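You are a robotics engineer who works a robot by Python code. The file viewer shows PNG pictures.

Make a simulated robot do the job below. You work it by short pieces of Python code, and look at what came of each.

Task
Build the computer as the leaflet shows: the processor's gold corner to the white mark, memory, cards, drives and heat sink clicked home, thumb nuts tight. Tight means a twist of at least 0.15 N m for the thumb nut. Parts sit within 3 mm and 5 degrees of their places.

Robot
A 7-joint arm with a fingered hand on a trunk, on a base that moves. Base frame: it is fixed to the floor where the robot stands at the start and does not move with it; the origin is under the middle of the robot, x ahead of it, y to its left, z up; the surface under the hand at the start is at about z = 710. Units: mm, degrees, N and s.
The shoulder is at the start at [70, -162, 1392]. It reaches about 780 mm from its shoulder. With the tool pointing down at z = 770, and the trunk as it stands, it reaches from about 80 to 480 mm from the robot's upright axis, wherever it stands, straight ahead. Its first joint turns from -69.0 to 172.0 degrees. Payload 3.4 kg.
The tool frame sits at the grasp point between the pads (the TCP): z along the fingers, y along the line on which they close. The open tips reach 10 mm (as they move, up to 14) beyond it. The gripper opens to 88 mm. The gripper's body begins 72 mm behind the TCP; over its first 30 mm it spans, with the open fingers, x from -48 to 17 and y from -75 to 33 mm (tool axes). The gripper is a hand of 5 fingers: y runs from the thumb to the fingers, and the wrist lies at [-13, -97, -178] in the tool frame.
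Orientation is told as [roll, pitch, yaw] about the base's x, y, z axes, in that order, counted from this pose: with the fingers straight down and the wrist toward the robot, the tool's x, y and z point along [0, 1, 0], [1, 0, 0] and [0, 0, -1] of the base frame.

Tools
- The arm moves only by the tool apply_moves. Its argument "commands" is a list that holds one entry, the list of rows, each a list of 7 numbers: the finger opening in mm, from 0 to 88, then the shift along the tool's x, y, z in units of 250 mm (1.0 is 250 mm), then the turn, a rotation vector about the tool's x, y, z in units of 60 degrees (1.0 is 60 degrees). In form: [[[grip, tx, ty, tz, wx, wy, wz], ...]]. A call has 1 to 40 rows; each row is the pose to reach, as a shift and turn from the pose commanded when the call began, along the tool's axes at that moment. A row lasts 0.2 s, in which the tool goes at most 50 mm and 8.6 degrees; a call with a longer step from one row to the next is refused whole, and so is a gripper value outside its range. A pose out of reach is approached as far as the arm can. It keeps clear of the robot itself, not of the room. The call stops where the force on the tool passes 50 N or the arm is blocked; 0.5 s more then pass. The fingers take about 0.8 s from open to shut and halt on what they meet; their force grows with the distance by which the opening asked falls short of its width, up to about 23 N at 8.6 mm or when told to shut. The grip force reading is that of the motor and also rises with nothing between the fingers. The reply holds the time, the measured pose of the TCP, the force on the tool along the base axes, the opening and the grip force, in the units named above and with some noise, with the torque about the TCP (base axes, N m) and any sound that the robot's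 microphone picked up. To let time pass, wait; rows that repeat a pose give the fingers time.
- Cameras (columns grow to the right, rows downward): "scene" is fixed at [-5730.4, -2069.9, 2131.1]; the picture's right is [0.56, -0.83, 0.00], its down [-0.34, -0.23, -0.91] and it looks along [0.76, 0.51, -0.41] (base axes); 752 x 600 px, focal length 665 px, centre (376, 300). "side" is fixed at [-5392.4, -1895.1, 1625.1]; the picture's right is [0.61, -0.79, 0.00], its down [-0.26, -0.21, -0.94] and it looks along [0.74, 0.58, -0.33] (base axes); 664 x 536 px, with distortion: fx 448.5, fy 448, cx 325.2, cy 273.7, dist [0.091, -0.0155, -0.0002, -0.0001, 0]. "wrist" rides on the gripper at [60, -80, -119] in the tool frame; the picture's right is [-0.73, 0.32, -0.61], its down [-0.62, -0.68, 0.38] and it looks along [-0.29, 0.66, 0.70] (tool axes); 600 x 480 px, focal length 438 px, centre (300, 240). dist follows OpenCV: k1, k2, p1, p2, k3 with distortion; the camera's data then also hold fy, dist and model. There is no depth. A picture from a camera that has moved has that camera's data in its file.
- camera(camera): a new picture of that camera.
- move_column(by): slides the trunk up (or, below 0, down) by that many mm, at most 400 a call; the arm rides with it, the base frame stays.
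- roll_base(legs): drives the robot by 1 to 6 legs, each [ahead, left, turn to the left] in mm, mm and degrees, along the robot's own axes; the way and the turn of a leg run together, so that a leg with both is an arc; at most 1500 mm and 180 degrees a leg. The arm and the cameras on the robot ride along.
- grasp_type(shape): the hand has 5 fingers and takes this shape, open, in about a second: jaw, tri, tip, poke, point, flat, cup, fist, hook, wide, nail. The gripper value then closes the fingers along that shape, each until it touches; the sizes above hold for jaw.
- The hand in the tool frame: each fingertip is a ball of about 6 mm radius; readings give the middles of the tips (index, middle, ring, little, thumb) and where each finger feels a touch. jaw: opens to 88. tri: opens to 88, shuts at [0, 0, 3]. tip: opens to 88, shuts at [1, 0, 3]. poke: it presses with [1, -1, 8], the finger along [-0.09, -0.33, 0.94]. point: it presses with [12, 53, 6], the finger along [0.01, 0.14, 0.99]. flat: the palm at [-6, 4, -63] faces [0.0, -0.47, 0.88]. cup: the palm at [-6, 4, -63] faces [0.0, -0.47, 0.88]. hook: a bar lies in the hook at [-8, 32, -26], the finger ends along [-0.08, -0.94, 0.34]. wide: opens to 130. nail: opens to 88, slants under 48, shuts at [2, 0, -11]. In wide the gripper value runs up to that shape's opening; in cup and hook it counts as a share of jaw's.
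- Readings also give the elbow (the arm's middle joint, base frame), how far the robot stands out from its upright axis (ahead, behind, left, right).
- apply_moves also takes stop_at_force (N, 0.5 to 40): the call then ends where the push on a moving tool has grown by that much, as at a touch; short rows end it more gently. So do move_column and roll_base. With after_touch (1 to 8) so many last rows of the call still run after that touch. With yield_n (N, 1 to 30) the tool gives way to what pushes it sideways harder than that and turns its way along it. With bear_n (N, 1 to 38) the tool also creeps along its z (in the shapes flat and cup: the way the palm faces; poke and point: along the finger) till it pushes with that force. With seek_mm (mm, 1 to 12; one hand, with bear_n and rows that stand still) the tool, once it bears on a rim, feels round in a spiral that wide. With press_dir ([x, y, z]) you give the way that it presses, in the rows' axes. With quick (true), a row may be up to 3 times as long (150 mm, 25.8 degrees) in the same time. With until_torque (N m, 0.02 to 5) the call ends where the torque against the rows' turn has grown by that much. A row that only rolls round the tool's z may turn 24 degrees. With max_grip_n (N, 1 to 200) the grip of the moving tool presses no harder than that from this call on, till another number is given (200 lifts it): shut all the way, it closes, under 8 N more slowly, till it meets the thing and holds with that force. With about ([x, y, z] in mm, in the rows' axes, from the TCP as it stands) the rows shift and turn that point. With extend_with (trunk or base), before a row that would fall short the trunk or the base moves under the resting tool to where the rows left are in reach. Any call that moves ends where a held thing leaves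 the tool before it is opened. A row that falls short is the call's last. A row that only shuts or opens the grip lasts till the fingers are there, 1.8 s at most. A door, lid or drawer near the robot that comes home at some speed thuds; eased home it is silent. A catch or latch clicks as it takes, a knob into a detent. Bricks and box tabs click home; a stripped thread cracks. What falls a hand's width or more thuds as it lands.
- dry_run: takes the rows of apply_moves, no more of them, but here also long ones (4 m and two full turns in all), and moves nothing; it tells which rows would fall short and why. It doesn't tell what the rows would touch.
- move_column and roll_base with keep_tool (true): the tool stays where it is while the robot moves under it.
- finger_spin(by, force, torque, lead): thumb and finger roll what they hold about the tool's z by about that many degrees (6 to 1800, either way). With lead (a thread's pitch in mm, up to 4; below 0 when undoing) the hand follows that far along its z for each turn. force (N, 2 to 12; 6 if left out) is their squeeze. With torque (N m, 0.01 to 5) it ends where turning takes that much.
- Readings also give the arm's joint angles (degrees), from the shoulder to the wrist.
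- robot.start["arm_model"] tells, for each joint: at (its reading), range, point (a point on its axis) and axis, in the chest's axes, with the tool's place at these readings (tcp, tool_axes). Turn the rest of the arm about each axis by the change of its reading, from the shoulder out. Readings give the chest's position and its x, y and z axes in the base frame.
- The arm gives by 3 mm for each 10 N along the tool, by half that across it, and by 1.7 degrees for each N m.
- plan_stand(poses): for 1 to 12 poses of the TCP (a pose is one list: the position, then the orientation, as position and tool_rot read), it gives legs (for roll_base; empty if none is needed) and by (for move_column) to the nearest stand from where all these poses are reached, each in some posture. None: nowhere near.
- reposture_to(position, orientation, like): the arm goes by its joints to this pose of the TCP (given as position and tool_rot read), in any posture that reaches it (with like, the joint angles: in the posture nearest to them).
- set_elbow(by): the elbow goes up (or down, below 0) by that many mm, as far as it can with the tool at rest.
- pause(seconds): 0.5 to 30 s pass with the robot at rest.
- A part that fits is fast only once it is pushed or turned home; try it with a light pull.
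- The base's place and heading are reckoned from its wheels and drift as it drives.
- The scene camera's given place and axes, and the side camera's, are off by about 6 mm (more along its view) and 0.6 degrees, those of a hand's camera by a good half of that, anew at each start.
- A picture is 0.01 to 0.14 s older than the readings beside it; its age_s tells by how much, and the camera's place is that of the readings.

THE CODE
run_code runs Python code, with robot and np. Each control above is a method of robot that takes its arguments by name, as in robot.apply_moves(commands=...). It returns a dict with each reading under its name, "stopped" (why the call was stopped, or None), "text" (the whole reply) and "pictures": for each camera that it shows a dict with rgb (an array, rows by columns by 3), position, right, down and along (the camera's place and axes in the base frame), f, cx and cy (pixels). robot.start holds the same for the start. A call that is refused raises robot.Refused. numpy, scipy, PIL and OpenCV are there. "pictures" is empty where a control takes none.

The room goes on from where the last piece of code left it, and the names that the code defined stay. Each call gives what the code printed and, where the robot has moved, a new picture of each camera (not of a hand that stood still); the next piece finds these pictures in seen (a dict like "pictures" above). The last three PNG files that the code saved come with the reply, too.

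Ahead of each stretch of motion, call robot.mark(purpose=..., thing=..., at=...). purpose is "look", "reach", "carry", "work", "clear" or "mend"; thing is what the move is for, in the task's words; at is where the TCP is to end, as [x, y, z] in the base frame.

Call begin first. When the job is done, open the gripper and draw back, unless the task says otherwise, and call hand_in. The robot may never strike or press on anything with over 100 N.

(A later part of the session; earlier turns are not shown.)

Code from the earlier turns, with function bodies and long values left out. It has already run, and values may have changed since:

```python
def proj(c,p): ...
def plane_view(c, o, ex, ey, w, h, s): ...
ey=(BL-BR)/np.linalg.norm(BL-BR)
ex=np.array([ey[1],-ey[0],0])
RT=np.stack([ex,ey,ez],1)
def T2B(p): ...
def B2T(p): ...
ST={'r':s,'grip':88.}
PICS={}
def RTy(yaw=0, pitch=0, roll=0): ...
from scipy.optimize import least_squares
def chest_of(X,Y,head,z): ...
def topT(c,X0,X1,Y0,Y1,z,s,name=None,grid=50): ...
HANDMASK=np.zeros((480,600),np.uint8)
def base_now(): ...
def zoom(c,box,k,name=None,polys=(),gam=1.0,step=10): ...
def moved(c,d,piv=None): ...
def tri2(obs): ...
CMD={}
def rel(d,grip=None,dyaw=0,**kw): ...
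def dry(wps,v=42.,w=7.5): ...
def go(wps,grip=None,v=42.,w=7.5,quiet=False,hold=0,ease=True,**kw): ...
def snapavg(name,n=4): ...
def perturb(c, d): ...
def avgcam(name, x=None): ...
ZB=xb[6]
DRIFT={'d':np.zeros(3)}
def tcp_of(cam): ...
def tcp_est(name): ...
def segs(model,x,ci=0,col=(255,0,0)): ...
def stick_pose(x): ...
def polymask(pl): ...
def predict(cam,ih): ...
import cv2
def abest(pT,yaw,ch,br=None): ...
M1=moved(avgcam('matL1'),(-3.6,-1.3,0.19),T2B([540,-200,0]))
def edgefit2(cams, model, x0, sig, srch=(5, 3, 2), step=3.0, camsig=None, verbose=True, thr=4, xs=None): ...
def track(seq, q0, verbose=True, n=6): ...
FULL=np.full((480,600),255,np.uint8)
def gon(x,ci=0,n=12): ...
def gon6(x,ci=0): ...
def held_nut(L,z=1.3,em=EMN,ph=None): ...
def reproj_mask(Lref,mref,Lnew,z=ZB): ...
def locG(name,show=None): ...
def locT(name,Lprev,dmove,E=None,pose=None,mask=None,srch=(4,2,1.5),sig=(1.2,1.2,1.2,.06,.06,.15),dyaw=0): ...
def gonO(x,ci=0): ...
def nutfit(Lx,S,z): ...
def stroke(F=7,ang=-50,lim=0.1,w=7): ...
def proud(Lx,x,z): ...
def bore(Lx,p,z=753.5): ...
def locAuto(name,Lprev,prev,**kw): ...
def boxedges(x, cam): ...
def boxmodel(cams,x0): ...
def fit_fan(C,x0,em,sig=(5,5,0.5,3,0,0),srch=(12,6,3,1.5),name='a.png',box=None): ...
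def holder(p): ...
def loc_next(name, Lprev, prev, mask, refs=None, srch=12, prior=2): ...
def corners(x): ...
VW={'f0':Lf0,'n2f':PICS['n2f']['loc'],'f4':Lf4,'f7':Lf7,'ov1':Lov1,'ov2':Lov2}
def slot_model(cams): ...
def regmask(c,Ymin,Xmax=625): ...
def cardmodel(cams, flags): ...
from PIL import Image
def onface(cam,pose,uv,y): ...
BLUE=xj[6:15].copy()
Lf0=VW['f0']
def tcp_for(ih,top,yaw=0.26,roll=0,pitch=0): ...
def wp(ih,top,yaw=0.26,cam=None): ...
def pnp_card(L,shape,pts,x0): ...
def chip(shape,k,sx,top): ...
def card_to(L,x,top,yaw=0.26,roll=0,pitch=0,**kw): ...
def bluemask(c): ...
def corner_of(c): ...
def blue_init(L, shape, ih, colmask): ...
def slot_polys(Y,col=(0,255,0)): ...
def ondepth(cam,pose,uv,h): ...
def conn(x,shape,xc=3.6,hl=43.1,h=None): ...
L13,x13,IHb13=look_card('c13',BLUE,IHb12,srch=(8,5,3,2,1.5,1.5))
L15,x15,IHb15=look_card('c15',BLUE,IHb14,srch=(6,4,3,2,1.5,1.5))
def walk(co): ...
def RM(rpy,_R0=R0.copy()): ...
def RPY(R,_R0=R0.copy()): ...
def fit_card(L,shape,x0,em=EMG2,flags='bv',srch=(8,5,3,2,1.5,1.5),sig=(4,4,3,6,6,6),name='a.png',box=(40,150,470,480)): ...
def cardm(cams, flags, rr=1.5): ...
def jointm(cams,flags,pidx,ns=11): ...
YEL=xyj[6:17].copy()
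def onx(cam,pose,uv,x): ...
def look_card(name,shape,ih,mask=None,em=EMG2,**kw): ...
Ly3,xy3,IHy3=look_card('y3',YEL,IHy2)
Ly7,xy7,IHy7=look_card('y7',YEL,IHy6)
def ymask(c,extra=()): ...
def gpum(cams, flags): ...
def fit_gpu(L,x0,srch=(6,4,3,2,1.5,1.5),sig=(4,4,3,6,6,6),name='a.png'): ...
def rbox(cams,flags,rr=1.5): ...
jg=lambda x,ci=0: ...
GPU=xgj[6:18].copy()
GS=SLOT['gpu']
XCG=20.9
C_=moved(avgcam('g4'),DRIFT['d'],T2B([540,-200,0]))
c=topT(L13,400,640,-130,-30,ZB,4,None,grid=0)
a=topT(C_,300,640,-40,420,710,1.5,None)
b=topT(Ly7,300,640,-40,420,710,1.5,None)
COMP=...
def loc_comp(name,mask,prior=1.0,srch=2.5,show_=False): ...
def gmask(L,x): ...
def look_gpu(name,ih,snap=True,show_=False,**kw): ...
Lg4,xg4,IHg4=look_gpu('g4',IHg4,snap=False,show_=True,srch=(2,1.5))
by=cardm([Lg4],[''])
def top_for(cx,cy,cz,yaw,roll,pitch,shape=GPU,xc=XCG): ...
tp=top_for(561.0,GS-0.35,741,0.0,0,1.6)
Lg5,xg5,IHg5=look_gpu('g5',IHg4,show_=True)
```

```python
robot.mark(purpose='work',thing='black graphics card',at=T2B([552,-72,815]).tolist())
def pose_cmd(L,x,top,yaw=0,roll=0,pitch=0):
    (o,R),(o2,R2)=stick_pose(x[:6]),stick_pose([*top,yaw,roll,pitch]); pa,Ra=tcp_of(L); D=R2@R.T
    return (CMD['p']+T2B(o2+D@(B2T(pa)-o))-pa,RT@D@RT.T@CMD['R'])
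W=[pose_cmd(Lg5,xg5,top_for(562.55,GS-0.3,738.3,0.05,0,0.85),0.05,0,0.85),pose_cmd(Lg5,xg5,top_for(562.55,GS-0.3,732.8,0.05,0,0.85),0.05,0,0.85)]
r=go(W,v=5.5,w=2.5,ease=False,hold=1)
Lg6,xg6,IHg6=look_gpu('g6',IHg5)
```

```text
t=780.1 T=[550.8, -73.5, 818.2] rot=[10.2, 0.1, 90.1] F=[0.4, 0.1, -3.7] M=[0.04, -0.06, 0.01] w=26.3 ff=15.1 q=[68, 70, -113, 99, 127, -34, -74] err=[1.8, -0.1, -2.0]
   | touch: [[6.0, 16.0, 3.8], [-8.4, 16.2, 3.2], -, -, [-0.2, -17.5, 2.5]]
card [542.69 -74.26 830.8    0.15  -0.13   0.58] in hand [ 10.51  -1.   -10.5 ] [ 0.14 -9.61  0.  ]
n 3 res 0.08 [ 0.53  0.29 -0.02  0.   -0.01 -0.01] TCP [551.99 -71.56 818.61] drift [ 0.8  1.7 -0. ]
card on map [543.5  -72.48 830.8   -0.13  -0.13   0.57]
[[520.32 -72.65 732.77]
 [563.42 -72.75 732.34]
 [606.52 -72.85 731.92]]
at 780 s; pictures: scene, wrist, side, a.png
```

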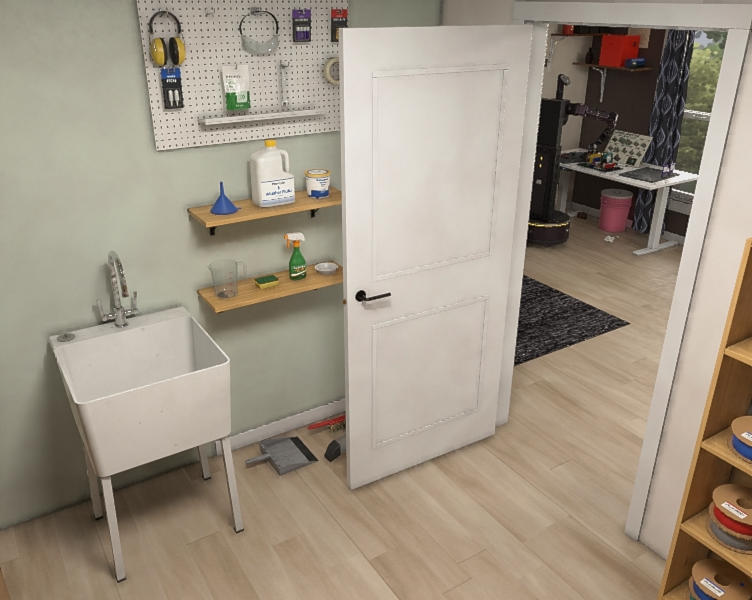

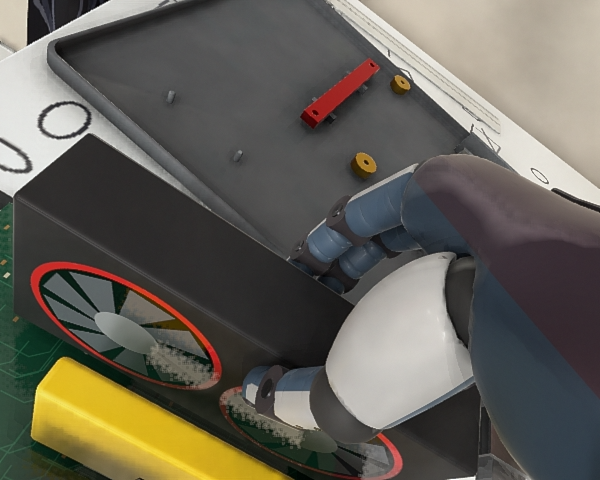

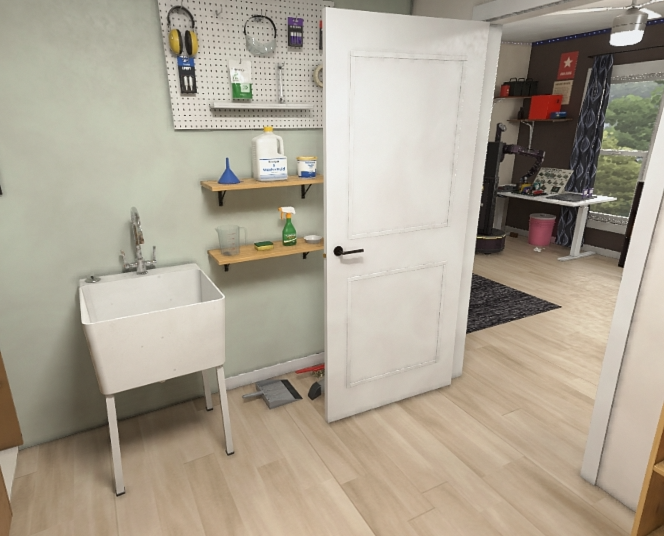

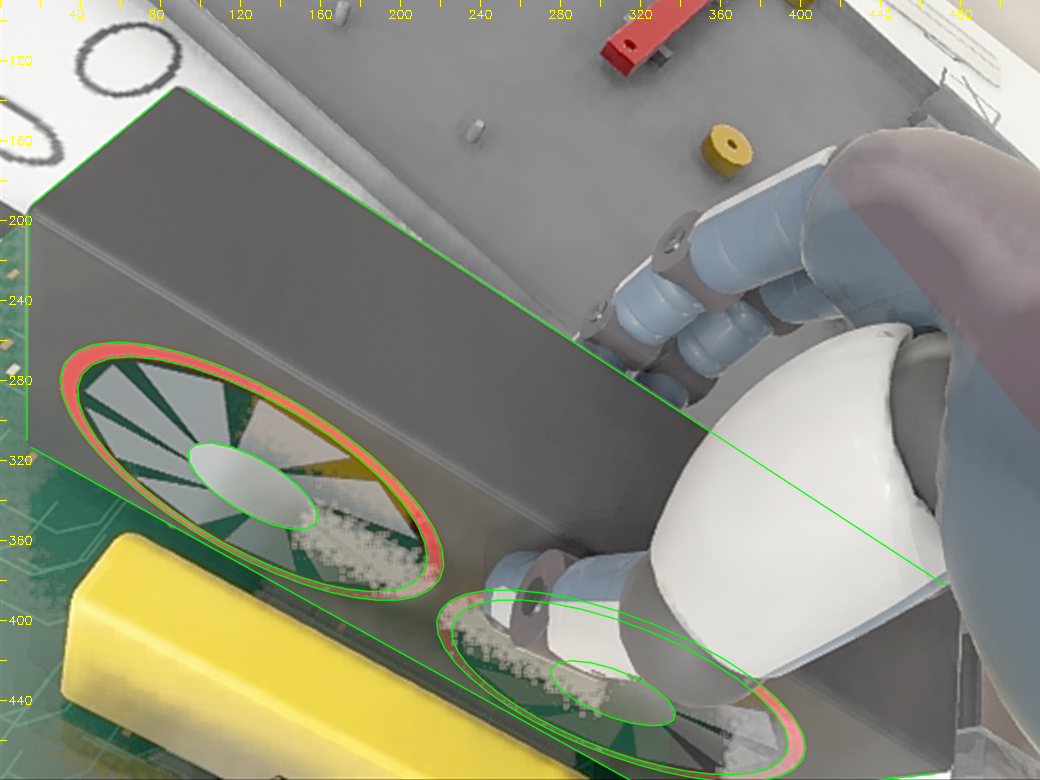

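```python
r=rel([1.0,0.2,-24],v=2.5,stop_at_force=25,max_grip_n=17)
Lg7,xg7,IHg7=look_gpu('g7',IHg6)
```

```text
t=782.3 T=[550.9, -71.3, 812.9] rot=[10.2, 0.1, 90.1] F=[-2.7, -1.1, 0.9] M=[0.03, -0.01, 0.01] w=27.3 ff=17.1 q=[67, 69, -112, 98, 127, -34, -75] err=[1.6, 2.0, 0.1]
   | touch: [[8.4, 14.0, 3.5], [-8.0, 15.3, 3.1], -, -, [1.5, -19.5, 2.1]]
   | heard: snap
   | stopped in row 9: the force on the tool changed by as much as was asked; the commanded pose now lies on the row's line, as far along as the tool got
card [542.5  -73.09 827.43   0.1    0.02  -0.31] in hand [ 12.14  -1.95 -12.2 ] [  0.14 -10.46   0.09]
Traceback (most recent call last):
  File "code315", line 22, in look_gpu
    L=avgcam(name); x,ih=fit_gpu(L,predict(L,ih),**kw); L2=loc_comp(name,gmask(L,x),show_=show_); x=predict(L2,ih); print('card on map',x.round(2)); print(conn(x,GPU,xc=XCG).round(2)); return L2,x,ih
                                                           ~~~~~~~~^^^^^^^^^^^^^^^^^^^^^^^^^^^^^
  File "code315", line 14, in loc_comp
    o=least_squares(lambda x:np.r_[(proj(perturb(c0,x),Pw)-uv).ravel()/0.35,x/np.array([prior,prior,0.5,.07,.07,.1])],np.zeros(6),loss='soft_l1')
  File "code315", line 14, in <lambda>
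    o=least_squares(lambda x:np.r_[(proj(perturb(c0,x),Pw)-uv).ravel()/0.35,x/np.array([prior,prior,0.5,.07,.07,.1])],np.zeros(6),loss='soft_l1')
                                    ~~~~^^^^^^^^^^^^^^^^^^
  File "code2", line 12, in proj
    d=np.asarray(p,float)-c['position']; w=d@c['along']
      ~~~~~~~~~~~~~~~~~~~^~~~~~~~~~~~~~
ValueError: operands could not be broadcast together with shapes (0,) (3,)
at 782 s; pictures: scene, wrist, side, a.png
```

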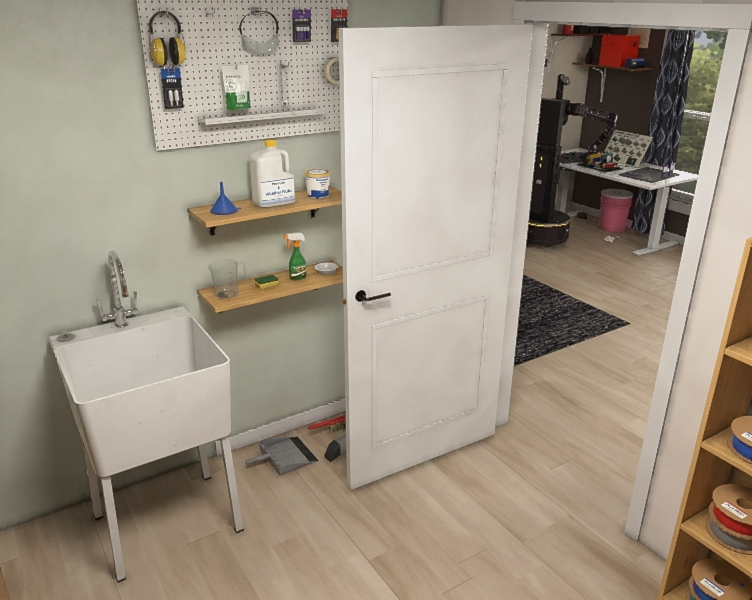

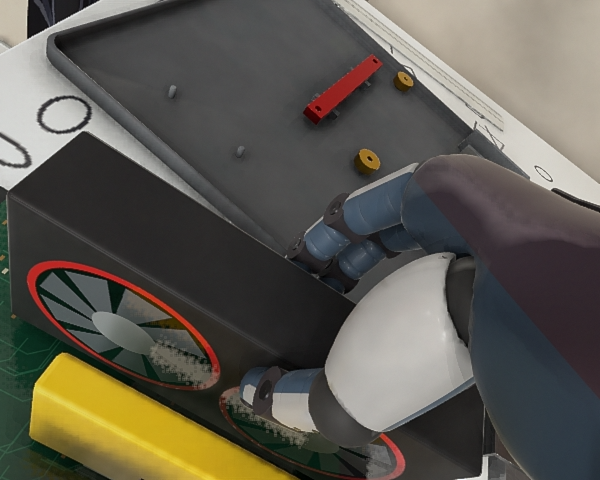

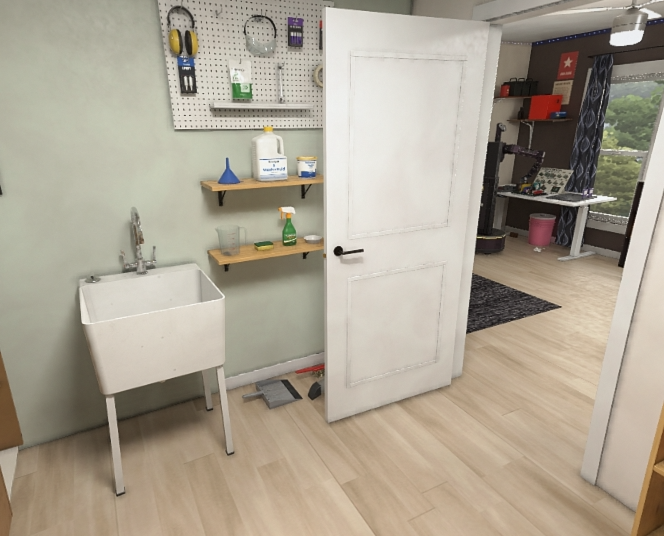

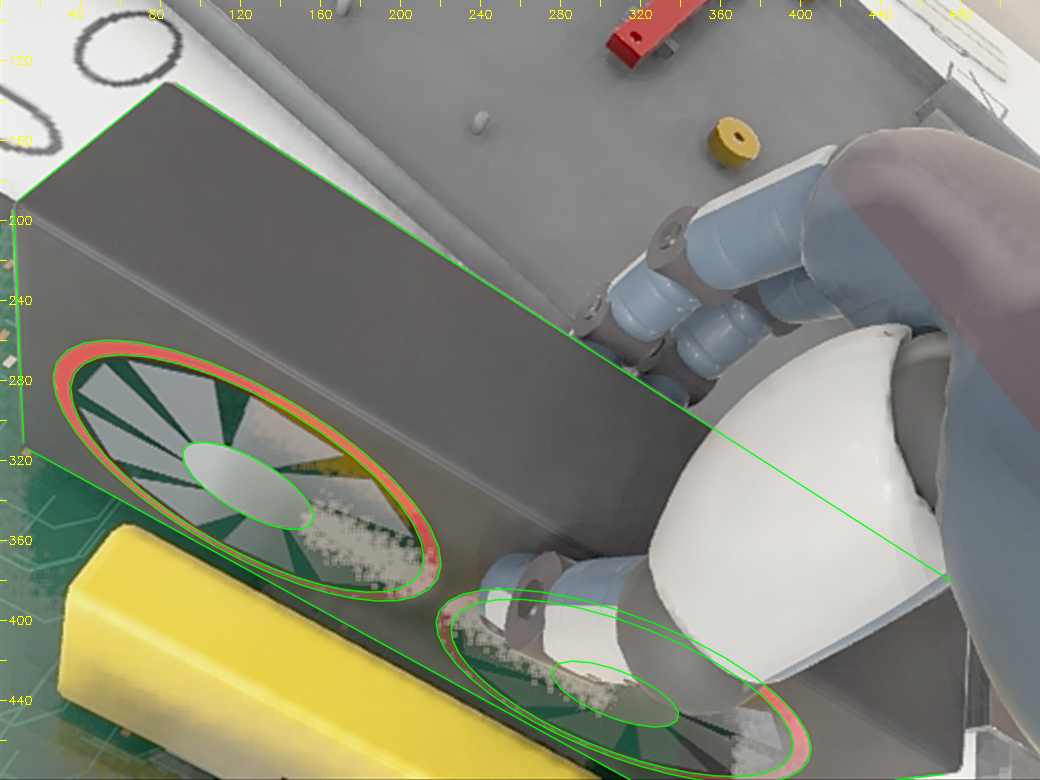

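```python
G7b=avgcam('g7'); xg7,IHg7=fit_gpu(G7b,predict(G7b,IHg6))
r=rel([0,0,6.0],v=4,hold=2)
snapavg('g8'); G8=avgcam('g8'); xg8,IHg8=fit_gpu(G8,xg7)
zoom(G8,(280,20,440,190),6,'b.png',gam=0.7)
zoom(Y1_:=avgcam('y1'),(0,0,10,10),1)
```

```text
card [542.5  -73.09 827.43   0.1    0.02  -0.31] in hand [ 12.14  -1.95 -12.2 ] [  0.14 -10.46   0.09]
t=783.2 T=[549.7, -72.5, 814.3] rot=[10.2, 0.2, 90.0] F=[-1.5, -1.3, -11.5] M=[0.04, -0.05, -0.06] w=26.6 ff=16.9 q=[67, 70, -112, 98, 126, -34, -74] err=[0.4, 0.9, -4.5]
   | mean force: [-1.19, 0.77, -11.06]
   | touch: [[7.7, 14.6, 2.5], [-8.5, 15.3, 3.7], -, -, [-0.4, -18.6, 2.1]]
card [541.63 -73.74 827.37   0.17   0.    -0.23] in hand [ 11.39  -1.8  -10.79] [  0.24 -10.43   0.11]
at 783 s; pictures: scene, wrist, side, a.png, b.png
```

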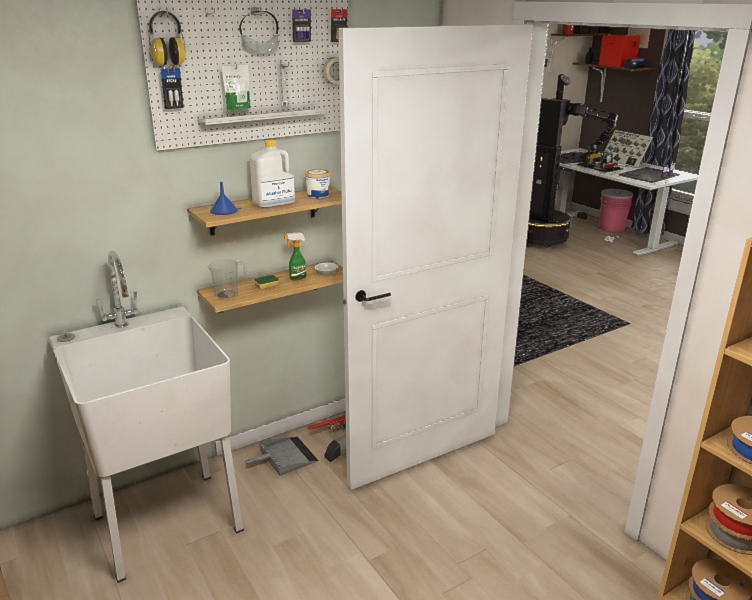

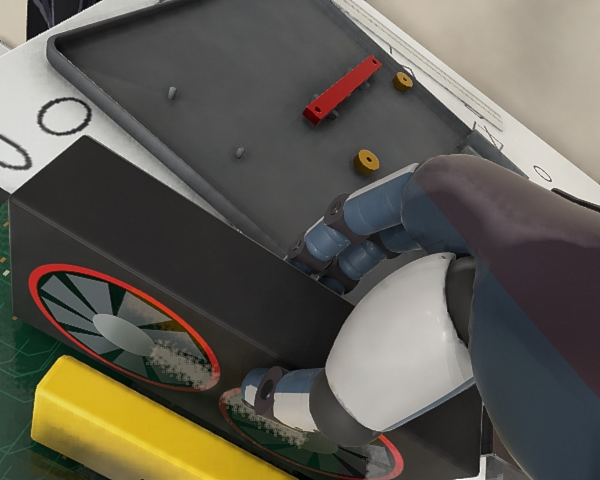

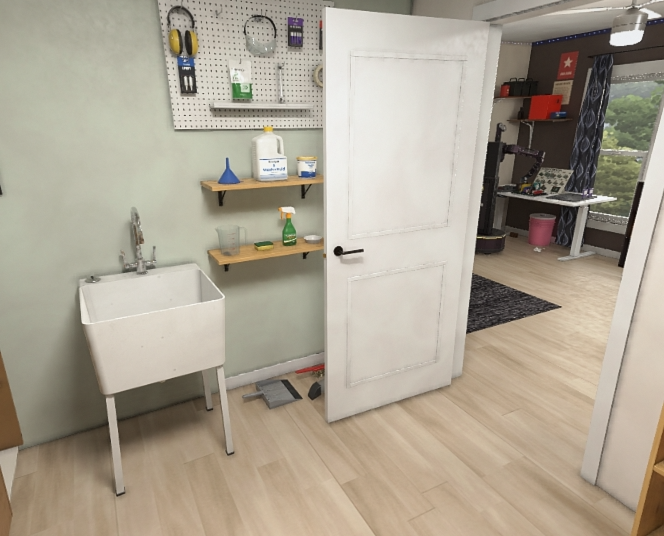

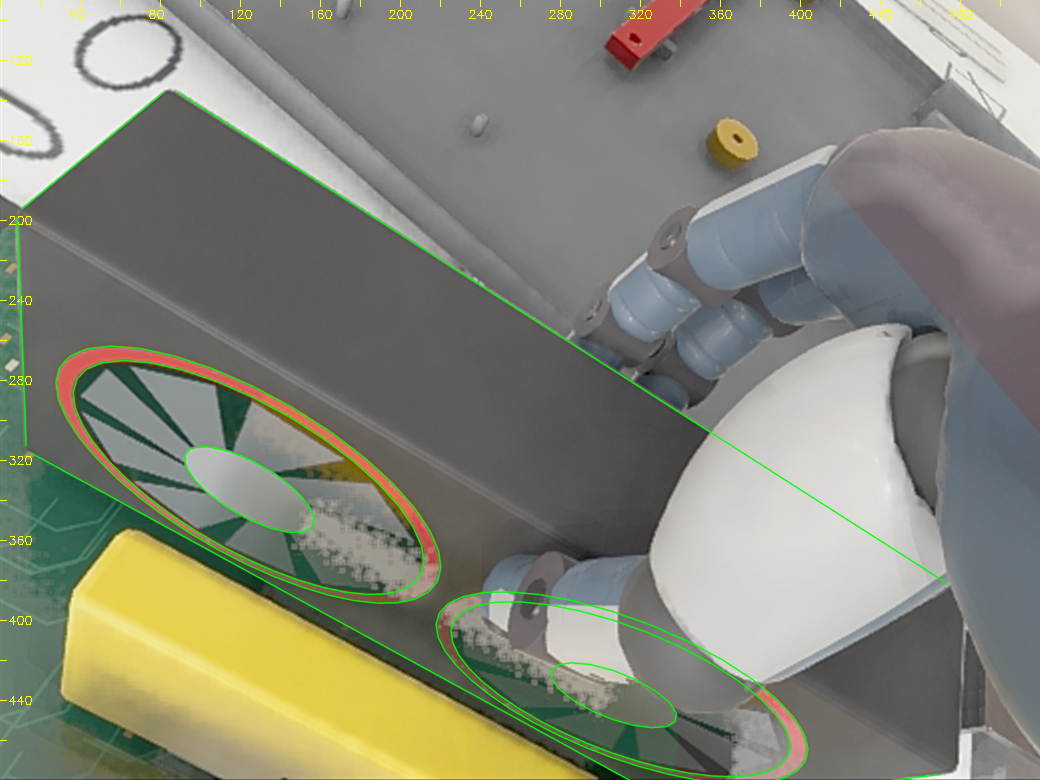

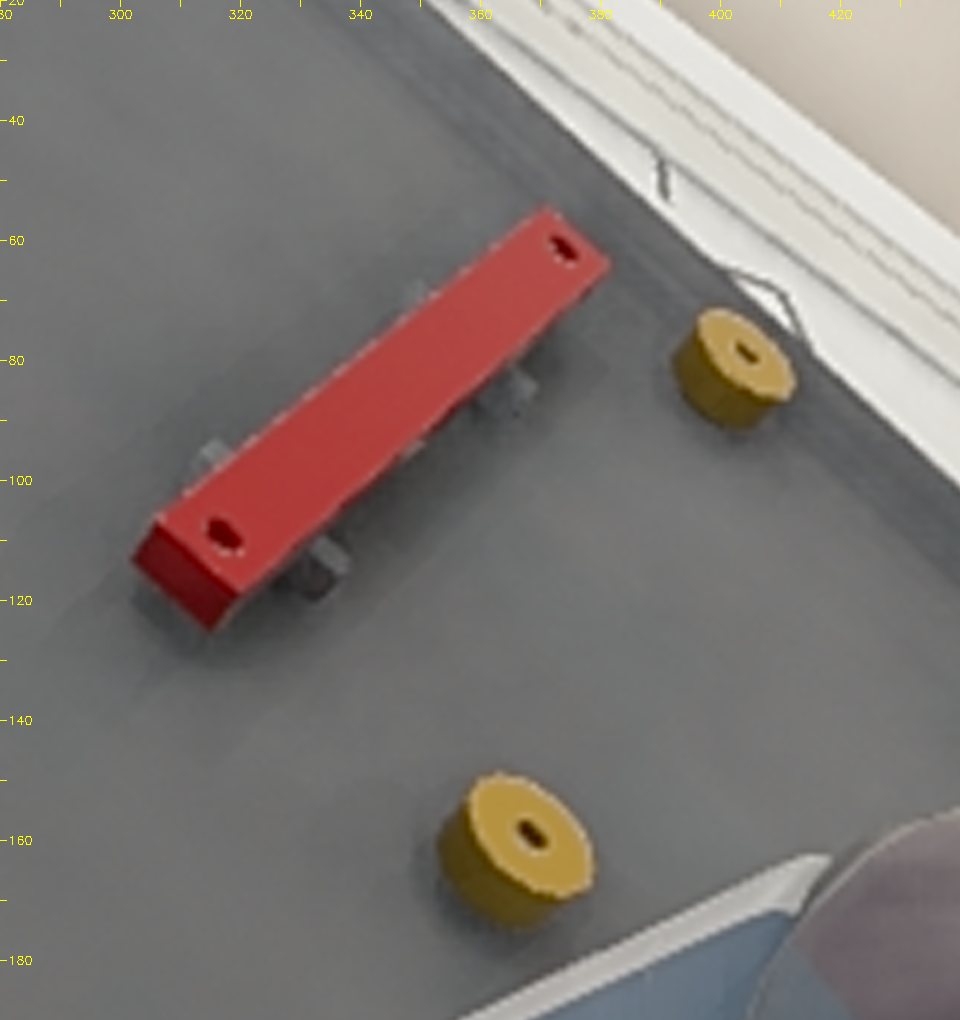

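```python
print(B2T(M1['position']), B2T(avgcam('matL1')['position']))
zoom(M1,(35,30,135,160),7,'a.png',gam=0.7)
views={}
for n in PICS:
    if 'loc' in PICS[n]: views[n]=PICS[n]['loc']
views.update(VW)
for n,c in views.items():
    uv=proj(c,np.array([T2B([642,-52,845]),T2B([642,-182,845])])); dep=(np.array([T2B([642,-52,845]),T2B([642,-182,845])])-c['position'])@c['along']
    ok=[bool(d>0 and 5<u<595 and 5<v<475 and HANDMASK[int(v),int(u)]>0) for (u,v),d in zip(uv,dep)]
    if any(ok): print(n,B2T(c['position']).round(0),[u.round(0).tolist() if k else None for u,k in zip(uv,ok)])
```

```text
[ 493.66468925 -100.86753927 1105.84770299] [ 497.59797026  -99.42637608 1105.84770299]
bd6 [ 482. -366.  954.] [[490.0, 135.0], None]
m2d [ 469. -291.  875.] [[564.0, 153.0], None]
m2e [ 469. -291.  871.] [[566.0, 153.0], None]
m2f [ 470. -291.  873.] [[570.0, 155.0], None]
m2g [ 471. -300.  865.] [[550.0, 157.0], None]
m2h [ 471. -302.  862.] [[547.0, 158.0], None]
m2i [ 470. -302.  864.] [[549.0, 156.0], None]
m1b [ 476. -387.  896.] [[584.0, 88.0], None]
r3b [ 472. -389.  885.] [[568.0, 78.0], None]
r3c [ 473. -389.  877.] [[577.0, 71.0], None]
r3d [ 473. -388.  878.] [[578.0, 71.0], None]
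w0b [ 474. -365.  898.] [[586.0, 109.0], None]
w0c [ 477. -374.  885.] [[582.0, 107.0], None]
w0d [ 476. -373.  884.] [[586.0, 108.0], None]
w0e [ 476. -372.  878.] [[594.0, 100.0], None]
w0f [ 476. -372.  879.] [[592.0, 100.0], None]
ov1 [ 475. -371.  939.] [[508.0, 151.0], None]
ov2 [ 522. -282. 1009.] [None, [124.0, 100.0]]
sa3 [ 525. -301.  903.] [None, [472.0, 138.0]]
sa4 [ 529. -301.  882.] [None, [501.0, 111.0]]
sa5 [ 525. -304.  880.] [None, [510.0, 108.0]]
sa6 [ 526. -304.  853.] [None, [594.0, 53.0]]
sb3 [ 365. -288.  891.] [[550.0, 36.0], None]
sb4 [ 361. -286.  883.] [[546.0, 44.0], None]
sb5 [ 363. -285.  857.] [[587.0, 16.0], None]
sb6 [ 361. -286.  910.] [[507.0, 71.0], None]
n2g [ 581. -338.  907.] [[556.0, 142.0], None]
n2h [ 580. -338.  889.] [[589.0, 126.0], None]
n2i [ 580. -339.  888.] [[591.0, 125.0], None]
n2D [ 544. -317.  872.] [None, [580.0, 130.0]]
f0 [ 633. -262. 1017.] [[294.0, 170.0], [146.0, 311.0]]
at 783 s; pictures: a.png
```

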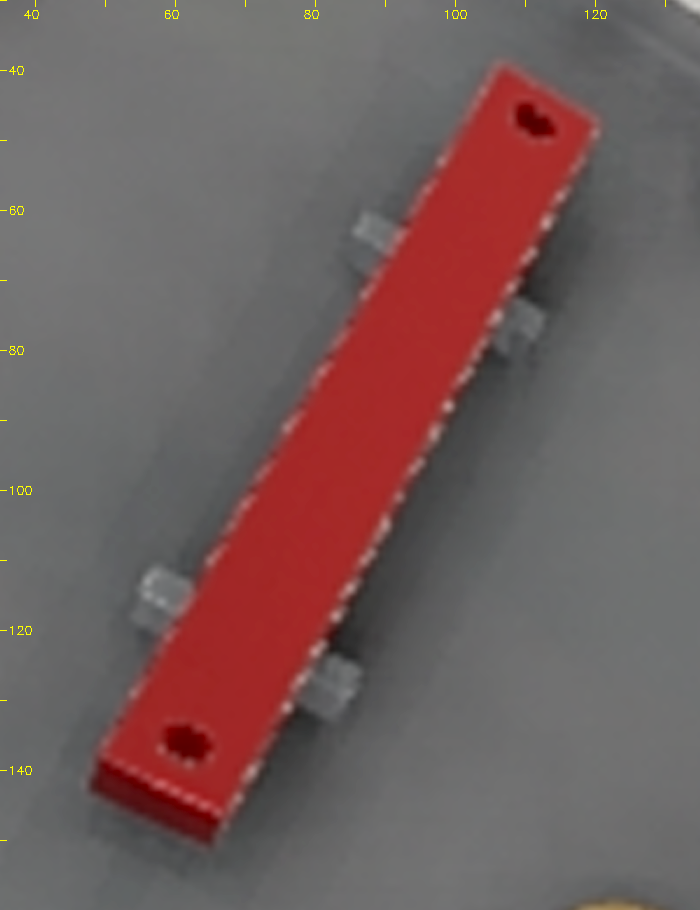

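```python
def tile(items,P,half=26,k=6,name='a.png',polys=lambda c:(),gam=0.8):
    ims=[]
    for n,c in items:
        u,v=proj(c,T2B(P)).astype(int); im=zoom(c,(u-half,v-half,u+half,v+half),k,None,gam=gam,polys=polys(c),step=5); cv2.putText(im,n,(30,2*half*k-6),0,0.6,(0,255,255),2); ims.append(im)
    while len(ims)%3: ims.append(ims[0]*0)
    Image.fromarray(np.vstack([np.hstack(ims[i:i+3]) for i in range(0,len(ims),3)])).save(name)
tile([(n,views[n]) for n in ['f0','bd6','ov1','n2g','sb6','m2g']]+[('M1',M1)],[642,-52,842],half=34,k=6)
tile([(n,views[n]) for n in ['f0','sa3','sa4','sa5','n2D','ov2']],[642,-182,842],half=45,k=5,name='b.png')
```

```text
at 783 s; pictures: a.png, b.png
```

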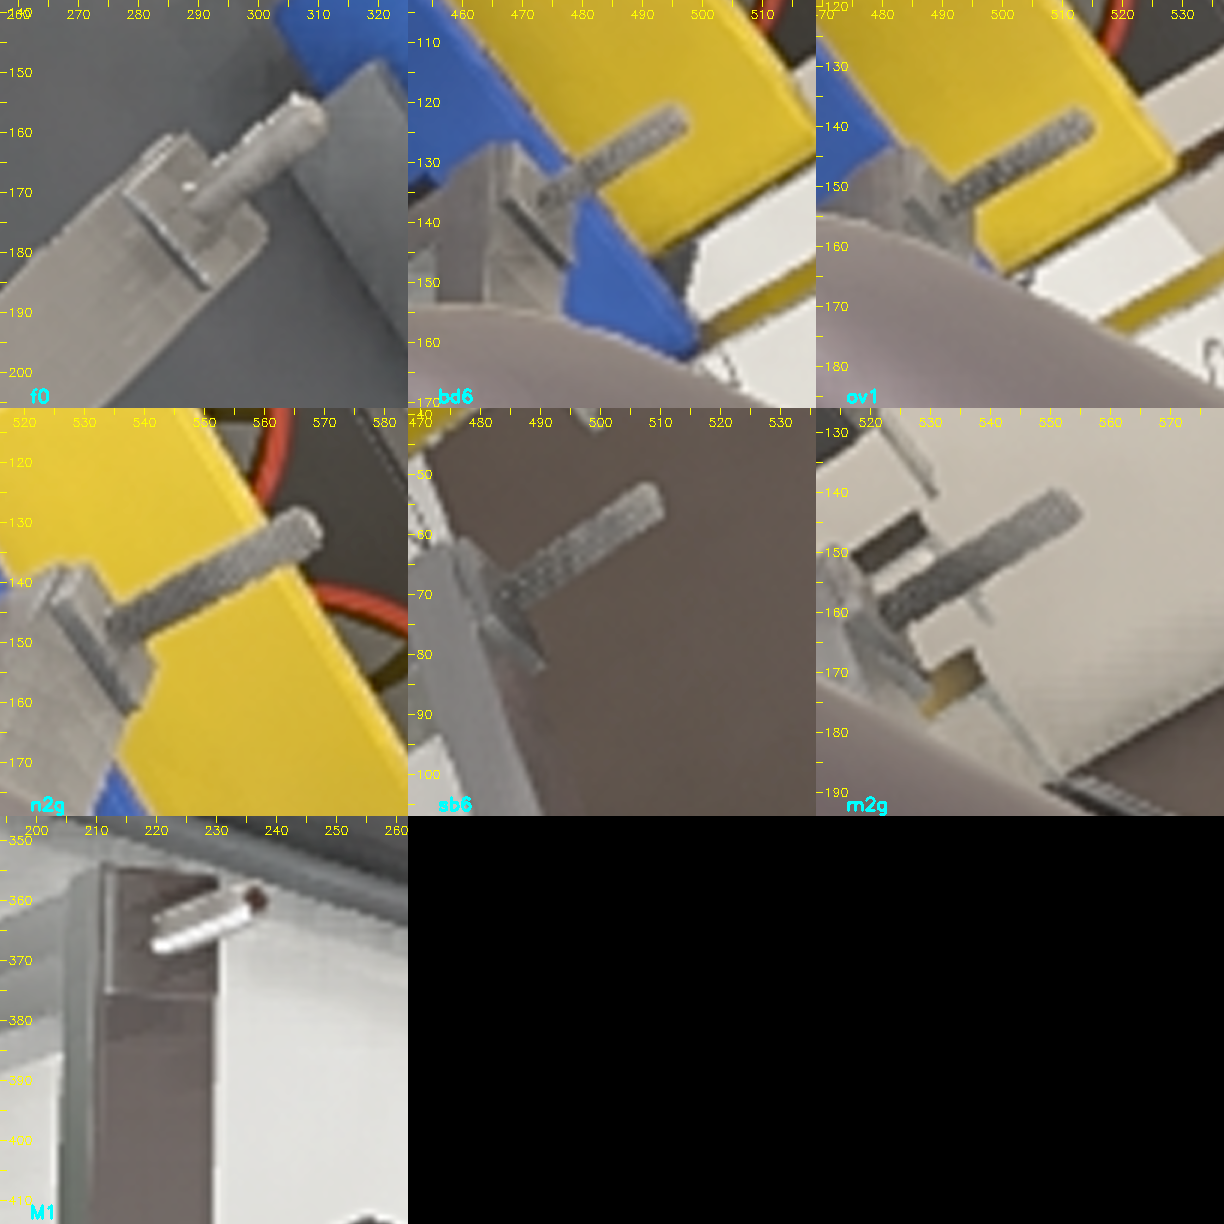

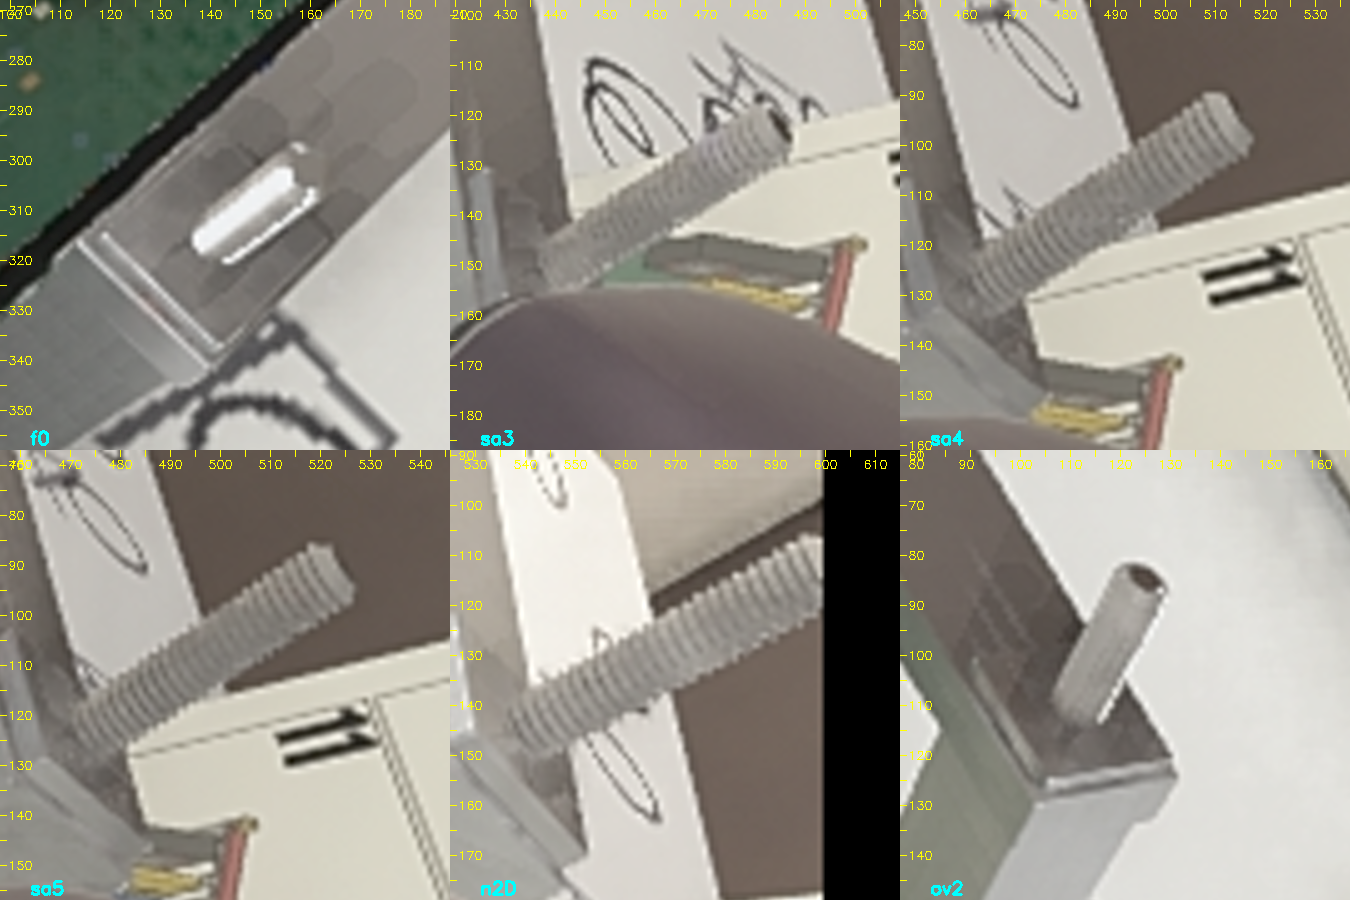

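```python
obsL=[(views['f0'],308,157),(views['bd6'],495.3,122.5),(views['ov1'],513.5,140),(views['n2g'],567.3,130.5),(views['sb6'],509,53.7),(views['m2g'],553,142)]
obsR=[(views['sa3'],484.5,122),(views['sa4'],513.5,94),(views['sa5'],523.5,90),(views['ov2'],124.7,84.5),(views['f0'],158.5,302)]
for ob in(obsL,obsR):
    P,res=tri2(ob); print(B2T(P).round(2),np.round(res,1).tolist())
def studm(cams,z0=836,z1=851):
    def m(x,ci):
        cp=B2T(cams[ci]['position']); d=x[:2]-cp[:2]; n=np.array([-d[1],d[0]])/np.linalg.norm(d)
        return [(T2B([*(x[:2]+s*n*x[2]),z0]),T2B([*(x[:2]+s*n*x[2]),z1])) for s in(1,-1)]
    return m
STUD={}
for nm,ob in(('L',obsL),('R',obsR)):
    cl=[dict(o_[0],emask=FULL) for o_ in ob]; P=B2T(tri2(ob)[0]); STUD[nm]=edgefit2(cl,studm(cl),[*P[:2],2.5],[2,2,0.5],srch=(2,1.5,1.5),step=1.5,camsig=[.2,.2,.2,.03,.03,.03])
print(np.linalg.norm(STUD['L'][:2]-STUD['R'][:2]),np.degrees(np.arctan2(*(STUD['L'][:2]-STUD['R'][:2]))))
# block tops
print('blockR',B2T(tri2([(views['ov2'],104.5,125.5),(views['f0'],118,314)])[0]).round(1),B2T(tri2([(views['ov2'],130,121),(views['f0'],141.5,337)])[0]).round(1))
print('blockL',B2T(tri2([(views['f0'],278,168.5),(views['n2g'],524.5,141),(views['bd6'],466,134)])[0]).round(1),B2T(tri2([(views['f0'],292,184.5),(views['n2g'],539.5,160)])[0]).round(1))
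# bar
Gb=avgcam('g8'); 
for a_,b_ in [((61.7,136),(317.3,109)),((111.3,47),(373.8,61.3)),((49.5,138),(306.5,106)),((67,146.3),(320,118.5)),((106.3,38.5),(371,54.3)),((120.7,48),(382,64)),((48,143),(302,113)),((65.3,150.8),(315,125.3))]:
    P,res=tri2([(M1,*a_),(moved(Gb,[0.6,1.5,0]),*b_)]); print(B2T(P).round(1),np.round(res,1).tolist())
```

```text
[641.75 -40.19 850.34] [[0.0, 0.0], [0.5, 0.1], [-0.0, -0.8], [-0.7, 0.7], [-0.1, 0.5], [0.2, -0.3]]
[ 642.56 -177.88  850.5 ] [[-0.3, -0.0], [0.7, -0.3], [-0.1, 0.4], [-0.1, 0.6], [0.5, -0.4]]
edgefit2 [641.79, -40.19, 2.25] n 182 med 0.25 in 0.97
[[ 0.04  0.    0.    0.   -0.   -0.  ]
 [ 0.   -0.    0.    0.    0.   -0.  ]
 [-0.03  0.02 -0.    0.    0.    0.01]
 [-0.02  0.   -0.    0.    0.    0.  ]
 [ 0.03 -0.03 -0.   -0.   -0.   -0.01]
 [-0.02  0.01 -0.    0.    0.    0.  ]]
edgefit2 [642.88, -177.73, 2.35] n 227 med 0.24 in 0.95
[[-0.04  0.04 -0.    0.    0.    0.  ]
 [-0.05  0.04  0.    0.    0.    0.  ]
 [-0.01  0.   -0.    0.    0.    0.  ]
 [ 0.08 -0.09 -0.   -0.01 -0.01 -0.01]
 [ 0.01  0.01  0.    0.   -0.   -0.  ]]
137.53892559507744 -0.45439433679073976
blockR [ 635.6 -184.7  830.4] [ 649.4 -184.6  830.3]
blockL [634.3 -44.5 829.7] [648.3 -46.9 831.5]
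[525.1 173.3 734.6] [[-1.9, -0.5], [1.6, 0.9]]
[550.7 307.5 734.6] [[-2.0, -0.8], [1.7, 1.0]]
[516.2 166.3 735.5] [[-2.0, -0.5], [1.7, 0.9]]
[531.1 164.2 734.7] [[-1.9, -0.5], [1.6, 0.9]]
[544.5 316.  734.8] [[-1.9, -0.7], [1.6, 0.9]]
[559.7 310.5 736.2] [[-2.0, -0.8], [1.7, 1.0]]
[516.5 166.4 727.3] [[-2.1, -0.5], [1.7, 1.0]]
[531.3 165.1 725.8] [[-2.1, -0.5], [1.7, 1.0]]
at 783 s; pictures: none, as the robot has not moved
```

```python
def barm(cams,holes=True):
    # x: pose(6) (long axis = body x), L,W,H, hole half distance, hole r
    def m(x,ci=0):
        o,R=stick_pose(x[:6]); a,b,h=x[6]/2,x[7]/2,x[8]; E=[]; vx,vy=vis_[ci]
        for s in (1,-1):
            if not(abs(cpv[ci][1])<b+3 and False): E+=[([-a+1,s*b,0],[a-1,s*b,0])]
            E+=[([s*a,-b+1,0],[s*a,b-1,0])]
            if vy[s]: E+=[([-a+1,s*b,-h],[a-1,s*b,-h])]
            if vx[s]: E+=[([s*a,-b+1,-h],[s*a,b-1,-h])]
            for t in (1,-1):
                if bool(vx[s])!=bool(vy[t]): E+=[([s*a,t*b,-1],[s*a,t*b,-h+1])]
            if holes:
                th=np.radians(np.arange(0,361,45)); Q=np.stack([s*x[9]+x[10]*np.cos(th),x[10]*np.sin(th),0*th],1)*[1,1,1]; E+=[(Q[i],Q[i+1]) for i in range(8)]
        return (o+np.array(E,float)@R.T)@RT.T
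    vis_=[];cpv=[]
    for cam_,x0 in cams:
        o,R=stick_pose(x0[:6]); cp=R.T@(B2T(cam_['position'])-o); a,b=x0[6]/2,x0[7]/2; cpv.append(cp)
        vis_.append(({1:cp[0]>a+10,-1:cp[0]<-a-10},{1:cp[1]>b+12,-1:cp[1]<-b-12}))
    return m
b0=[538,240.5,735,79.2,0,0,151.5,15.5,9,68.7,3.0]
camsB=[dict(avgcam(n),emask=FULL) for n in ['g8','g4','y7','c4','c0','c3']]+[dict(moved(Lf0,[-0.6,-1.5,0]),emask=FULL)]
bm=barm([(c,b0) for c in camsB]); xbar=edgefit2(camsB,bm,b0,[3,3,3,2,.01,.01,3,1,1,1,.5],srch=(5,3,2,1.5),step=2,camsig=[.5,.5,.5,.08,.08,.1]); csb=edgefit2.cams
zoom(csb[0],(290,45,395,135),6,'a.png',polys=segs(bm,xbar,0,(0,255,0))); zoom(csb[6],(240,25,340,75),9,'b.png',polys=segs(bm,xbar,6,(0,255,0)))
```

```text
edgefit2 [537.22, 243.04, 731.0, 79.32, 0.0, -0.0, 153.72, 15.5, 8.39, 69.04, 2.89] n 1068 med 0.25 in 0.89
[[ 0.34 -0.18 -0.28 -0.08 -0.03 -0.11]
 [ 0.02 -0.19 -0.29 -0.05 -0.   -0.01]
 [ 0.05  0.02 -0.   -0.01 -0.01 -0.02]
 [ 0.36  0.16  0.33  0.06 -0.04 -0.11]
 [-0.34  0.03  0.15  0.02  0.05  0.05]
 [-0.21  0.14  0.21  0.02  0.04 -0.01]
 [-0.2  -0.06 -0.01 -0.    0.03  0.11]]
at 783 s; pictures: a.png, b.png
```

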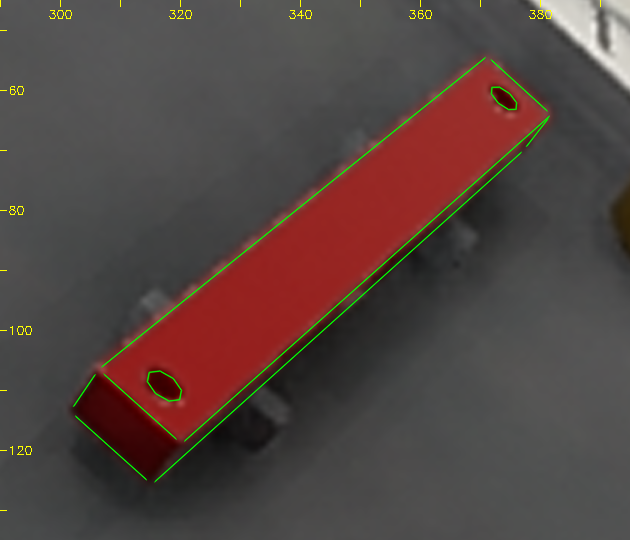

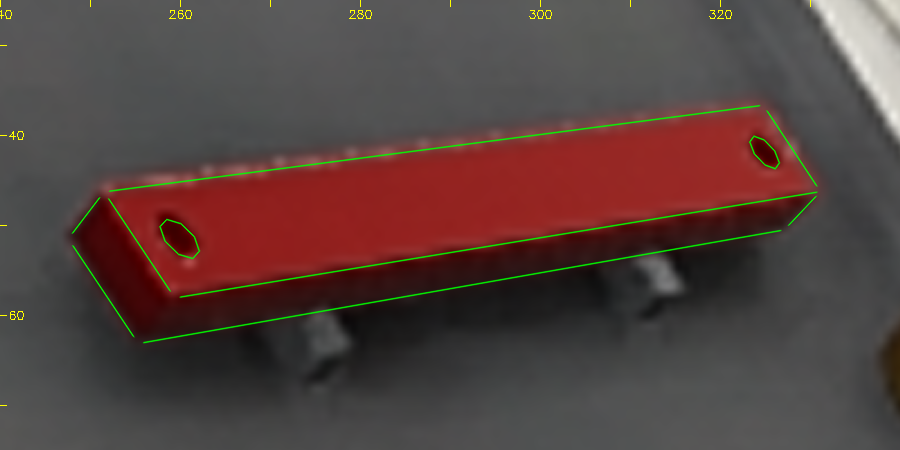

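```python
print(base_now(),ST['r']['chest position'],ST['r']['joint angles'], [j['range'] for j in robot.start['arm_model']['joints']] if 'joints' in robot.start['arm_model'] else robot.start['arm_model'])
S0=(*base_now(),ST['r']['chest position'][2])
q0=ST['r']['joint angles']
track([(S0,[550,-72,814],90),(S0,[550,-60,875],85),(S0,[540,150,850],20),(S0,[537,250,780],-10.7),(S0,[537,250,731],-10.7),(S0,[537,250,790],-10.7),(S0,[600,50,880],-5),(S0,[642,-100,865],0.4),(S0,[642,-100,840],0.4)],q0)
pc=CMD['p'].copy(); Rc=CMD['R'].copy()
W=[(pc+T2B([0,0,40]),Rc,44),(T2B([545,20,875]),RTy(65),40),(T2B([539,240,800]),RTy(-10.7),34),(T2B([539,252,731]),RTy(-10.7),34)]
dry(W)
```

```text
(np.float64(149.13170197244142), np.float64(54.5008758351911), np.float64(17.969074219934814)) [158.7, -12.1, 1229.5] [67.0, 69.6, -112.4, 98.5, 126.4, -33.7, -74.0] {'at': [-8.42, 95.23, -48.9, 86.95, 33.7, 7.96, 59.97], 'range': [[-66.0, 170.0], [-23.0, 147.0], [-147.0, 147.0], [2.0, 144.0], [-164.0, 164.0], [-81.0, 81.0], [-172.0, 172.0]], 'point': [[70.2, -91.3, 0.2], [70.2, -157.8, 0.4], [71.4, -250.1, 9.0], [89.7, -467.4, 5.2], [134.4, -506.0, -60.4], [230.3, -528.0, -208.1], [263.4, -528.3, -252.1]], 'axis': [[0.0, -1.0, 0.0027], [-0.9892, 0.0004, 0.1465], [0.0134, -0.9956, 0.0929], [0.8414, 0.0614, 0.537], [0.5402, -0.1239, -0.8323], [0.6914, -0.4985, 0.523], [0.6015, -0.004, -0.7989]], 'slides': [False, False, False, False, False, False, False], 'tcp': [327.1, -516.3, -386.1], 'tool_axes': [[0.0005, 1.0, -0.0046], [1.0, -0.0005, -0.0004], [-0.0005, -0.0046, -1.0]]}
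[71, 80, -108, 117, 97, -28, -45, 27, 1195]
[72, 28, -117, 122, 20, -81, 111, 0, 1131]
[73, -7, -129, 84, 46, -80, 143, 1, 1123]
[67, -11, -135, 72, 45, -73, 143, 8, 1094]
[77, -10, -133, 86, 51, -77, 146, 4, 1145]
[96, 32, -140, 125, 32, -75, 139, 6, 1236]
[75, 72, -115, 120, 20, -56, 98, 24, 1188]
[65, 70, -108, 116, 16, -55, 99, 26, 1168]
every row is in reach
at 783 s; pictures: scene, wrist, side
```

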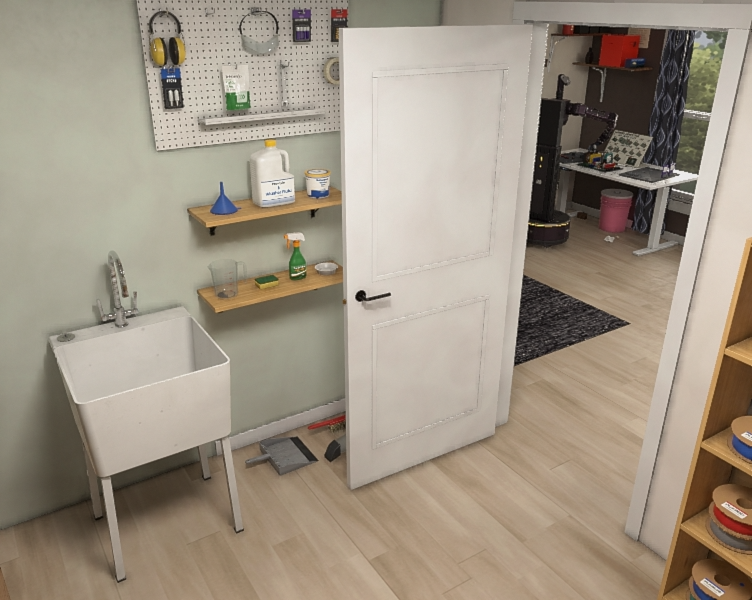

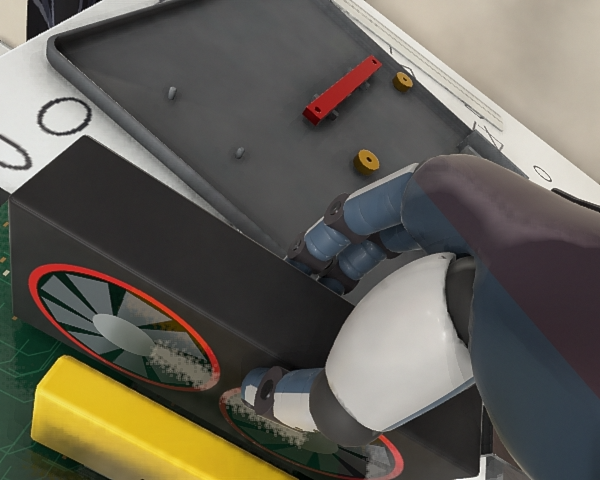

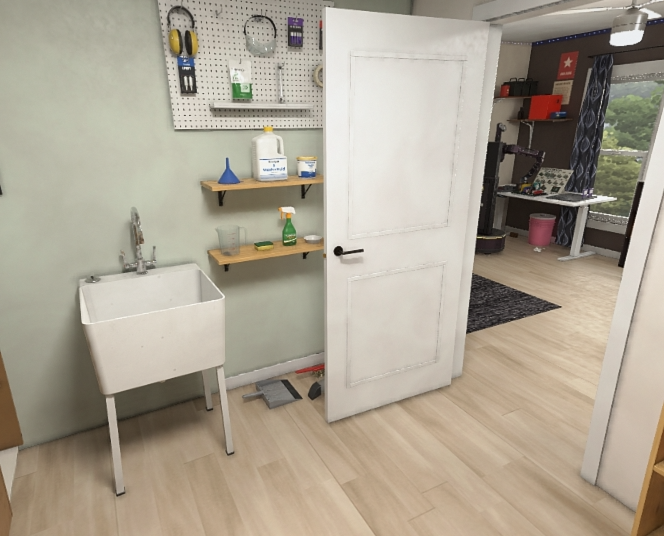

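```python
poses={'barhi':([538,250,785],[-10.7]),'bar':([538,250,731],[-10.7]),'fr':([642,-100,865],[0.4]),'N2':([587,170,726],[50,80]),'N4':([595,335,726],[50,80]),'SL':([642,-40,860],[30,60,90]),'SR':([642,-178,860],[30,60,90])}
for H in (18,5,30):
  for Z in (1229,1260,1290):
    ch=chest_of(149.1,54.5,H,Z); print(H,Z,*[f"{k}:"+'/'.join('--' if (b:=abest(p,y,ch,'-')) is None else str(int(b[7])) for y in ys) for k,(p,ys) in poses.items()])
```

```text
18 1229 barhi:7 bar:7 fr:24 N2:43/53 N4:20/19 SL:28/38/41 SR:37/48/27
18 1260 barhi:8 bar:10 fr:26 N2:47/49 N4:15/-- SL:33/43/42 SR:42/47/28
18 1290 barhi:8 bar:12 fr:29 N2:46/45 N4:--/-- SL:38/48/42 SR:47/47/28
5 1229 barhi:2 bar:4 fr:24 N2:38/37 N4:--/-- SL:35/46/39 SR:42/47/26
5 1260 barhi:3 bar:6 fr:26 N2:35/33 N4:--/-- SL:40/49/40 SR:46/48/26
5 1290 barhi:4 bar:1 fr:28 N2:31/28 N4:--/-- SL:45/51/40 SR:51/46/26
30 1229 barhi:4 bar:7 fr:20 N2:41/57 N4:37/38 SL:24/34/42 SR:35/25/26
30 1260 barhi:6 bar:9 fr:24 N2:45/61 N4:33/33 SL:28/38/43 SR:40/28/27
30 1290 barhi:8 bar:12 fr:29 N2:49/59 N4:27/24 SL:33/43/43 SR:33/32/27
at 783 s; pictures: none, as the robot has not moved
```

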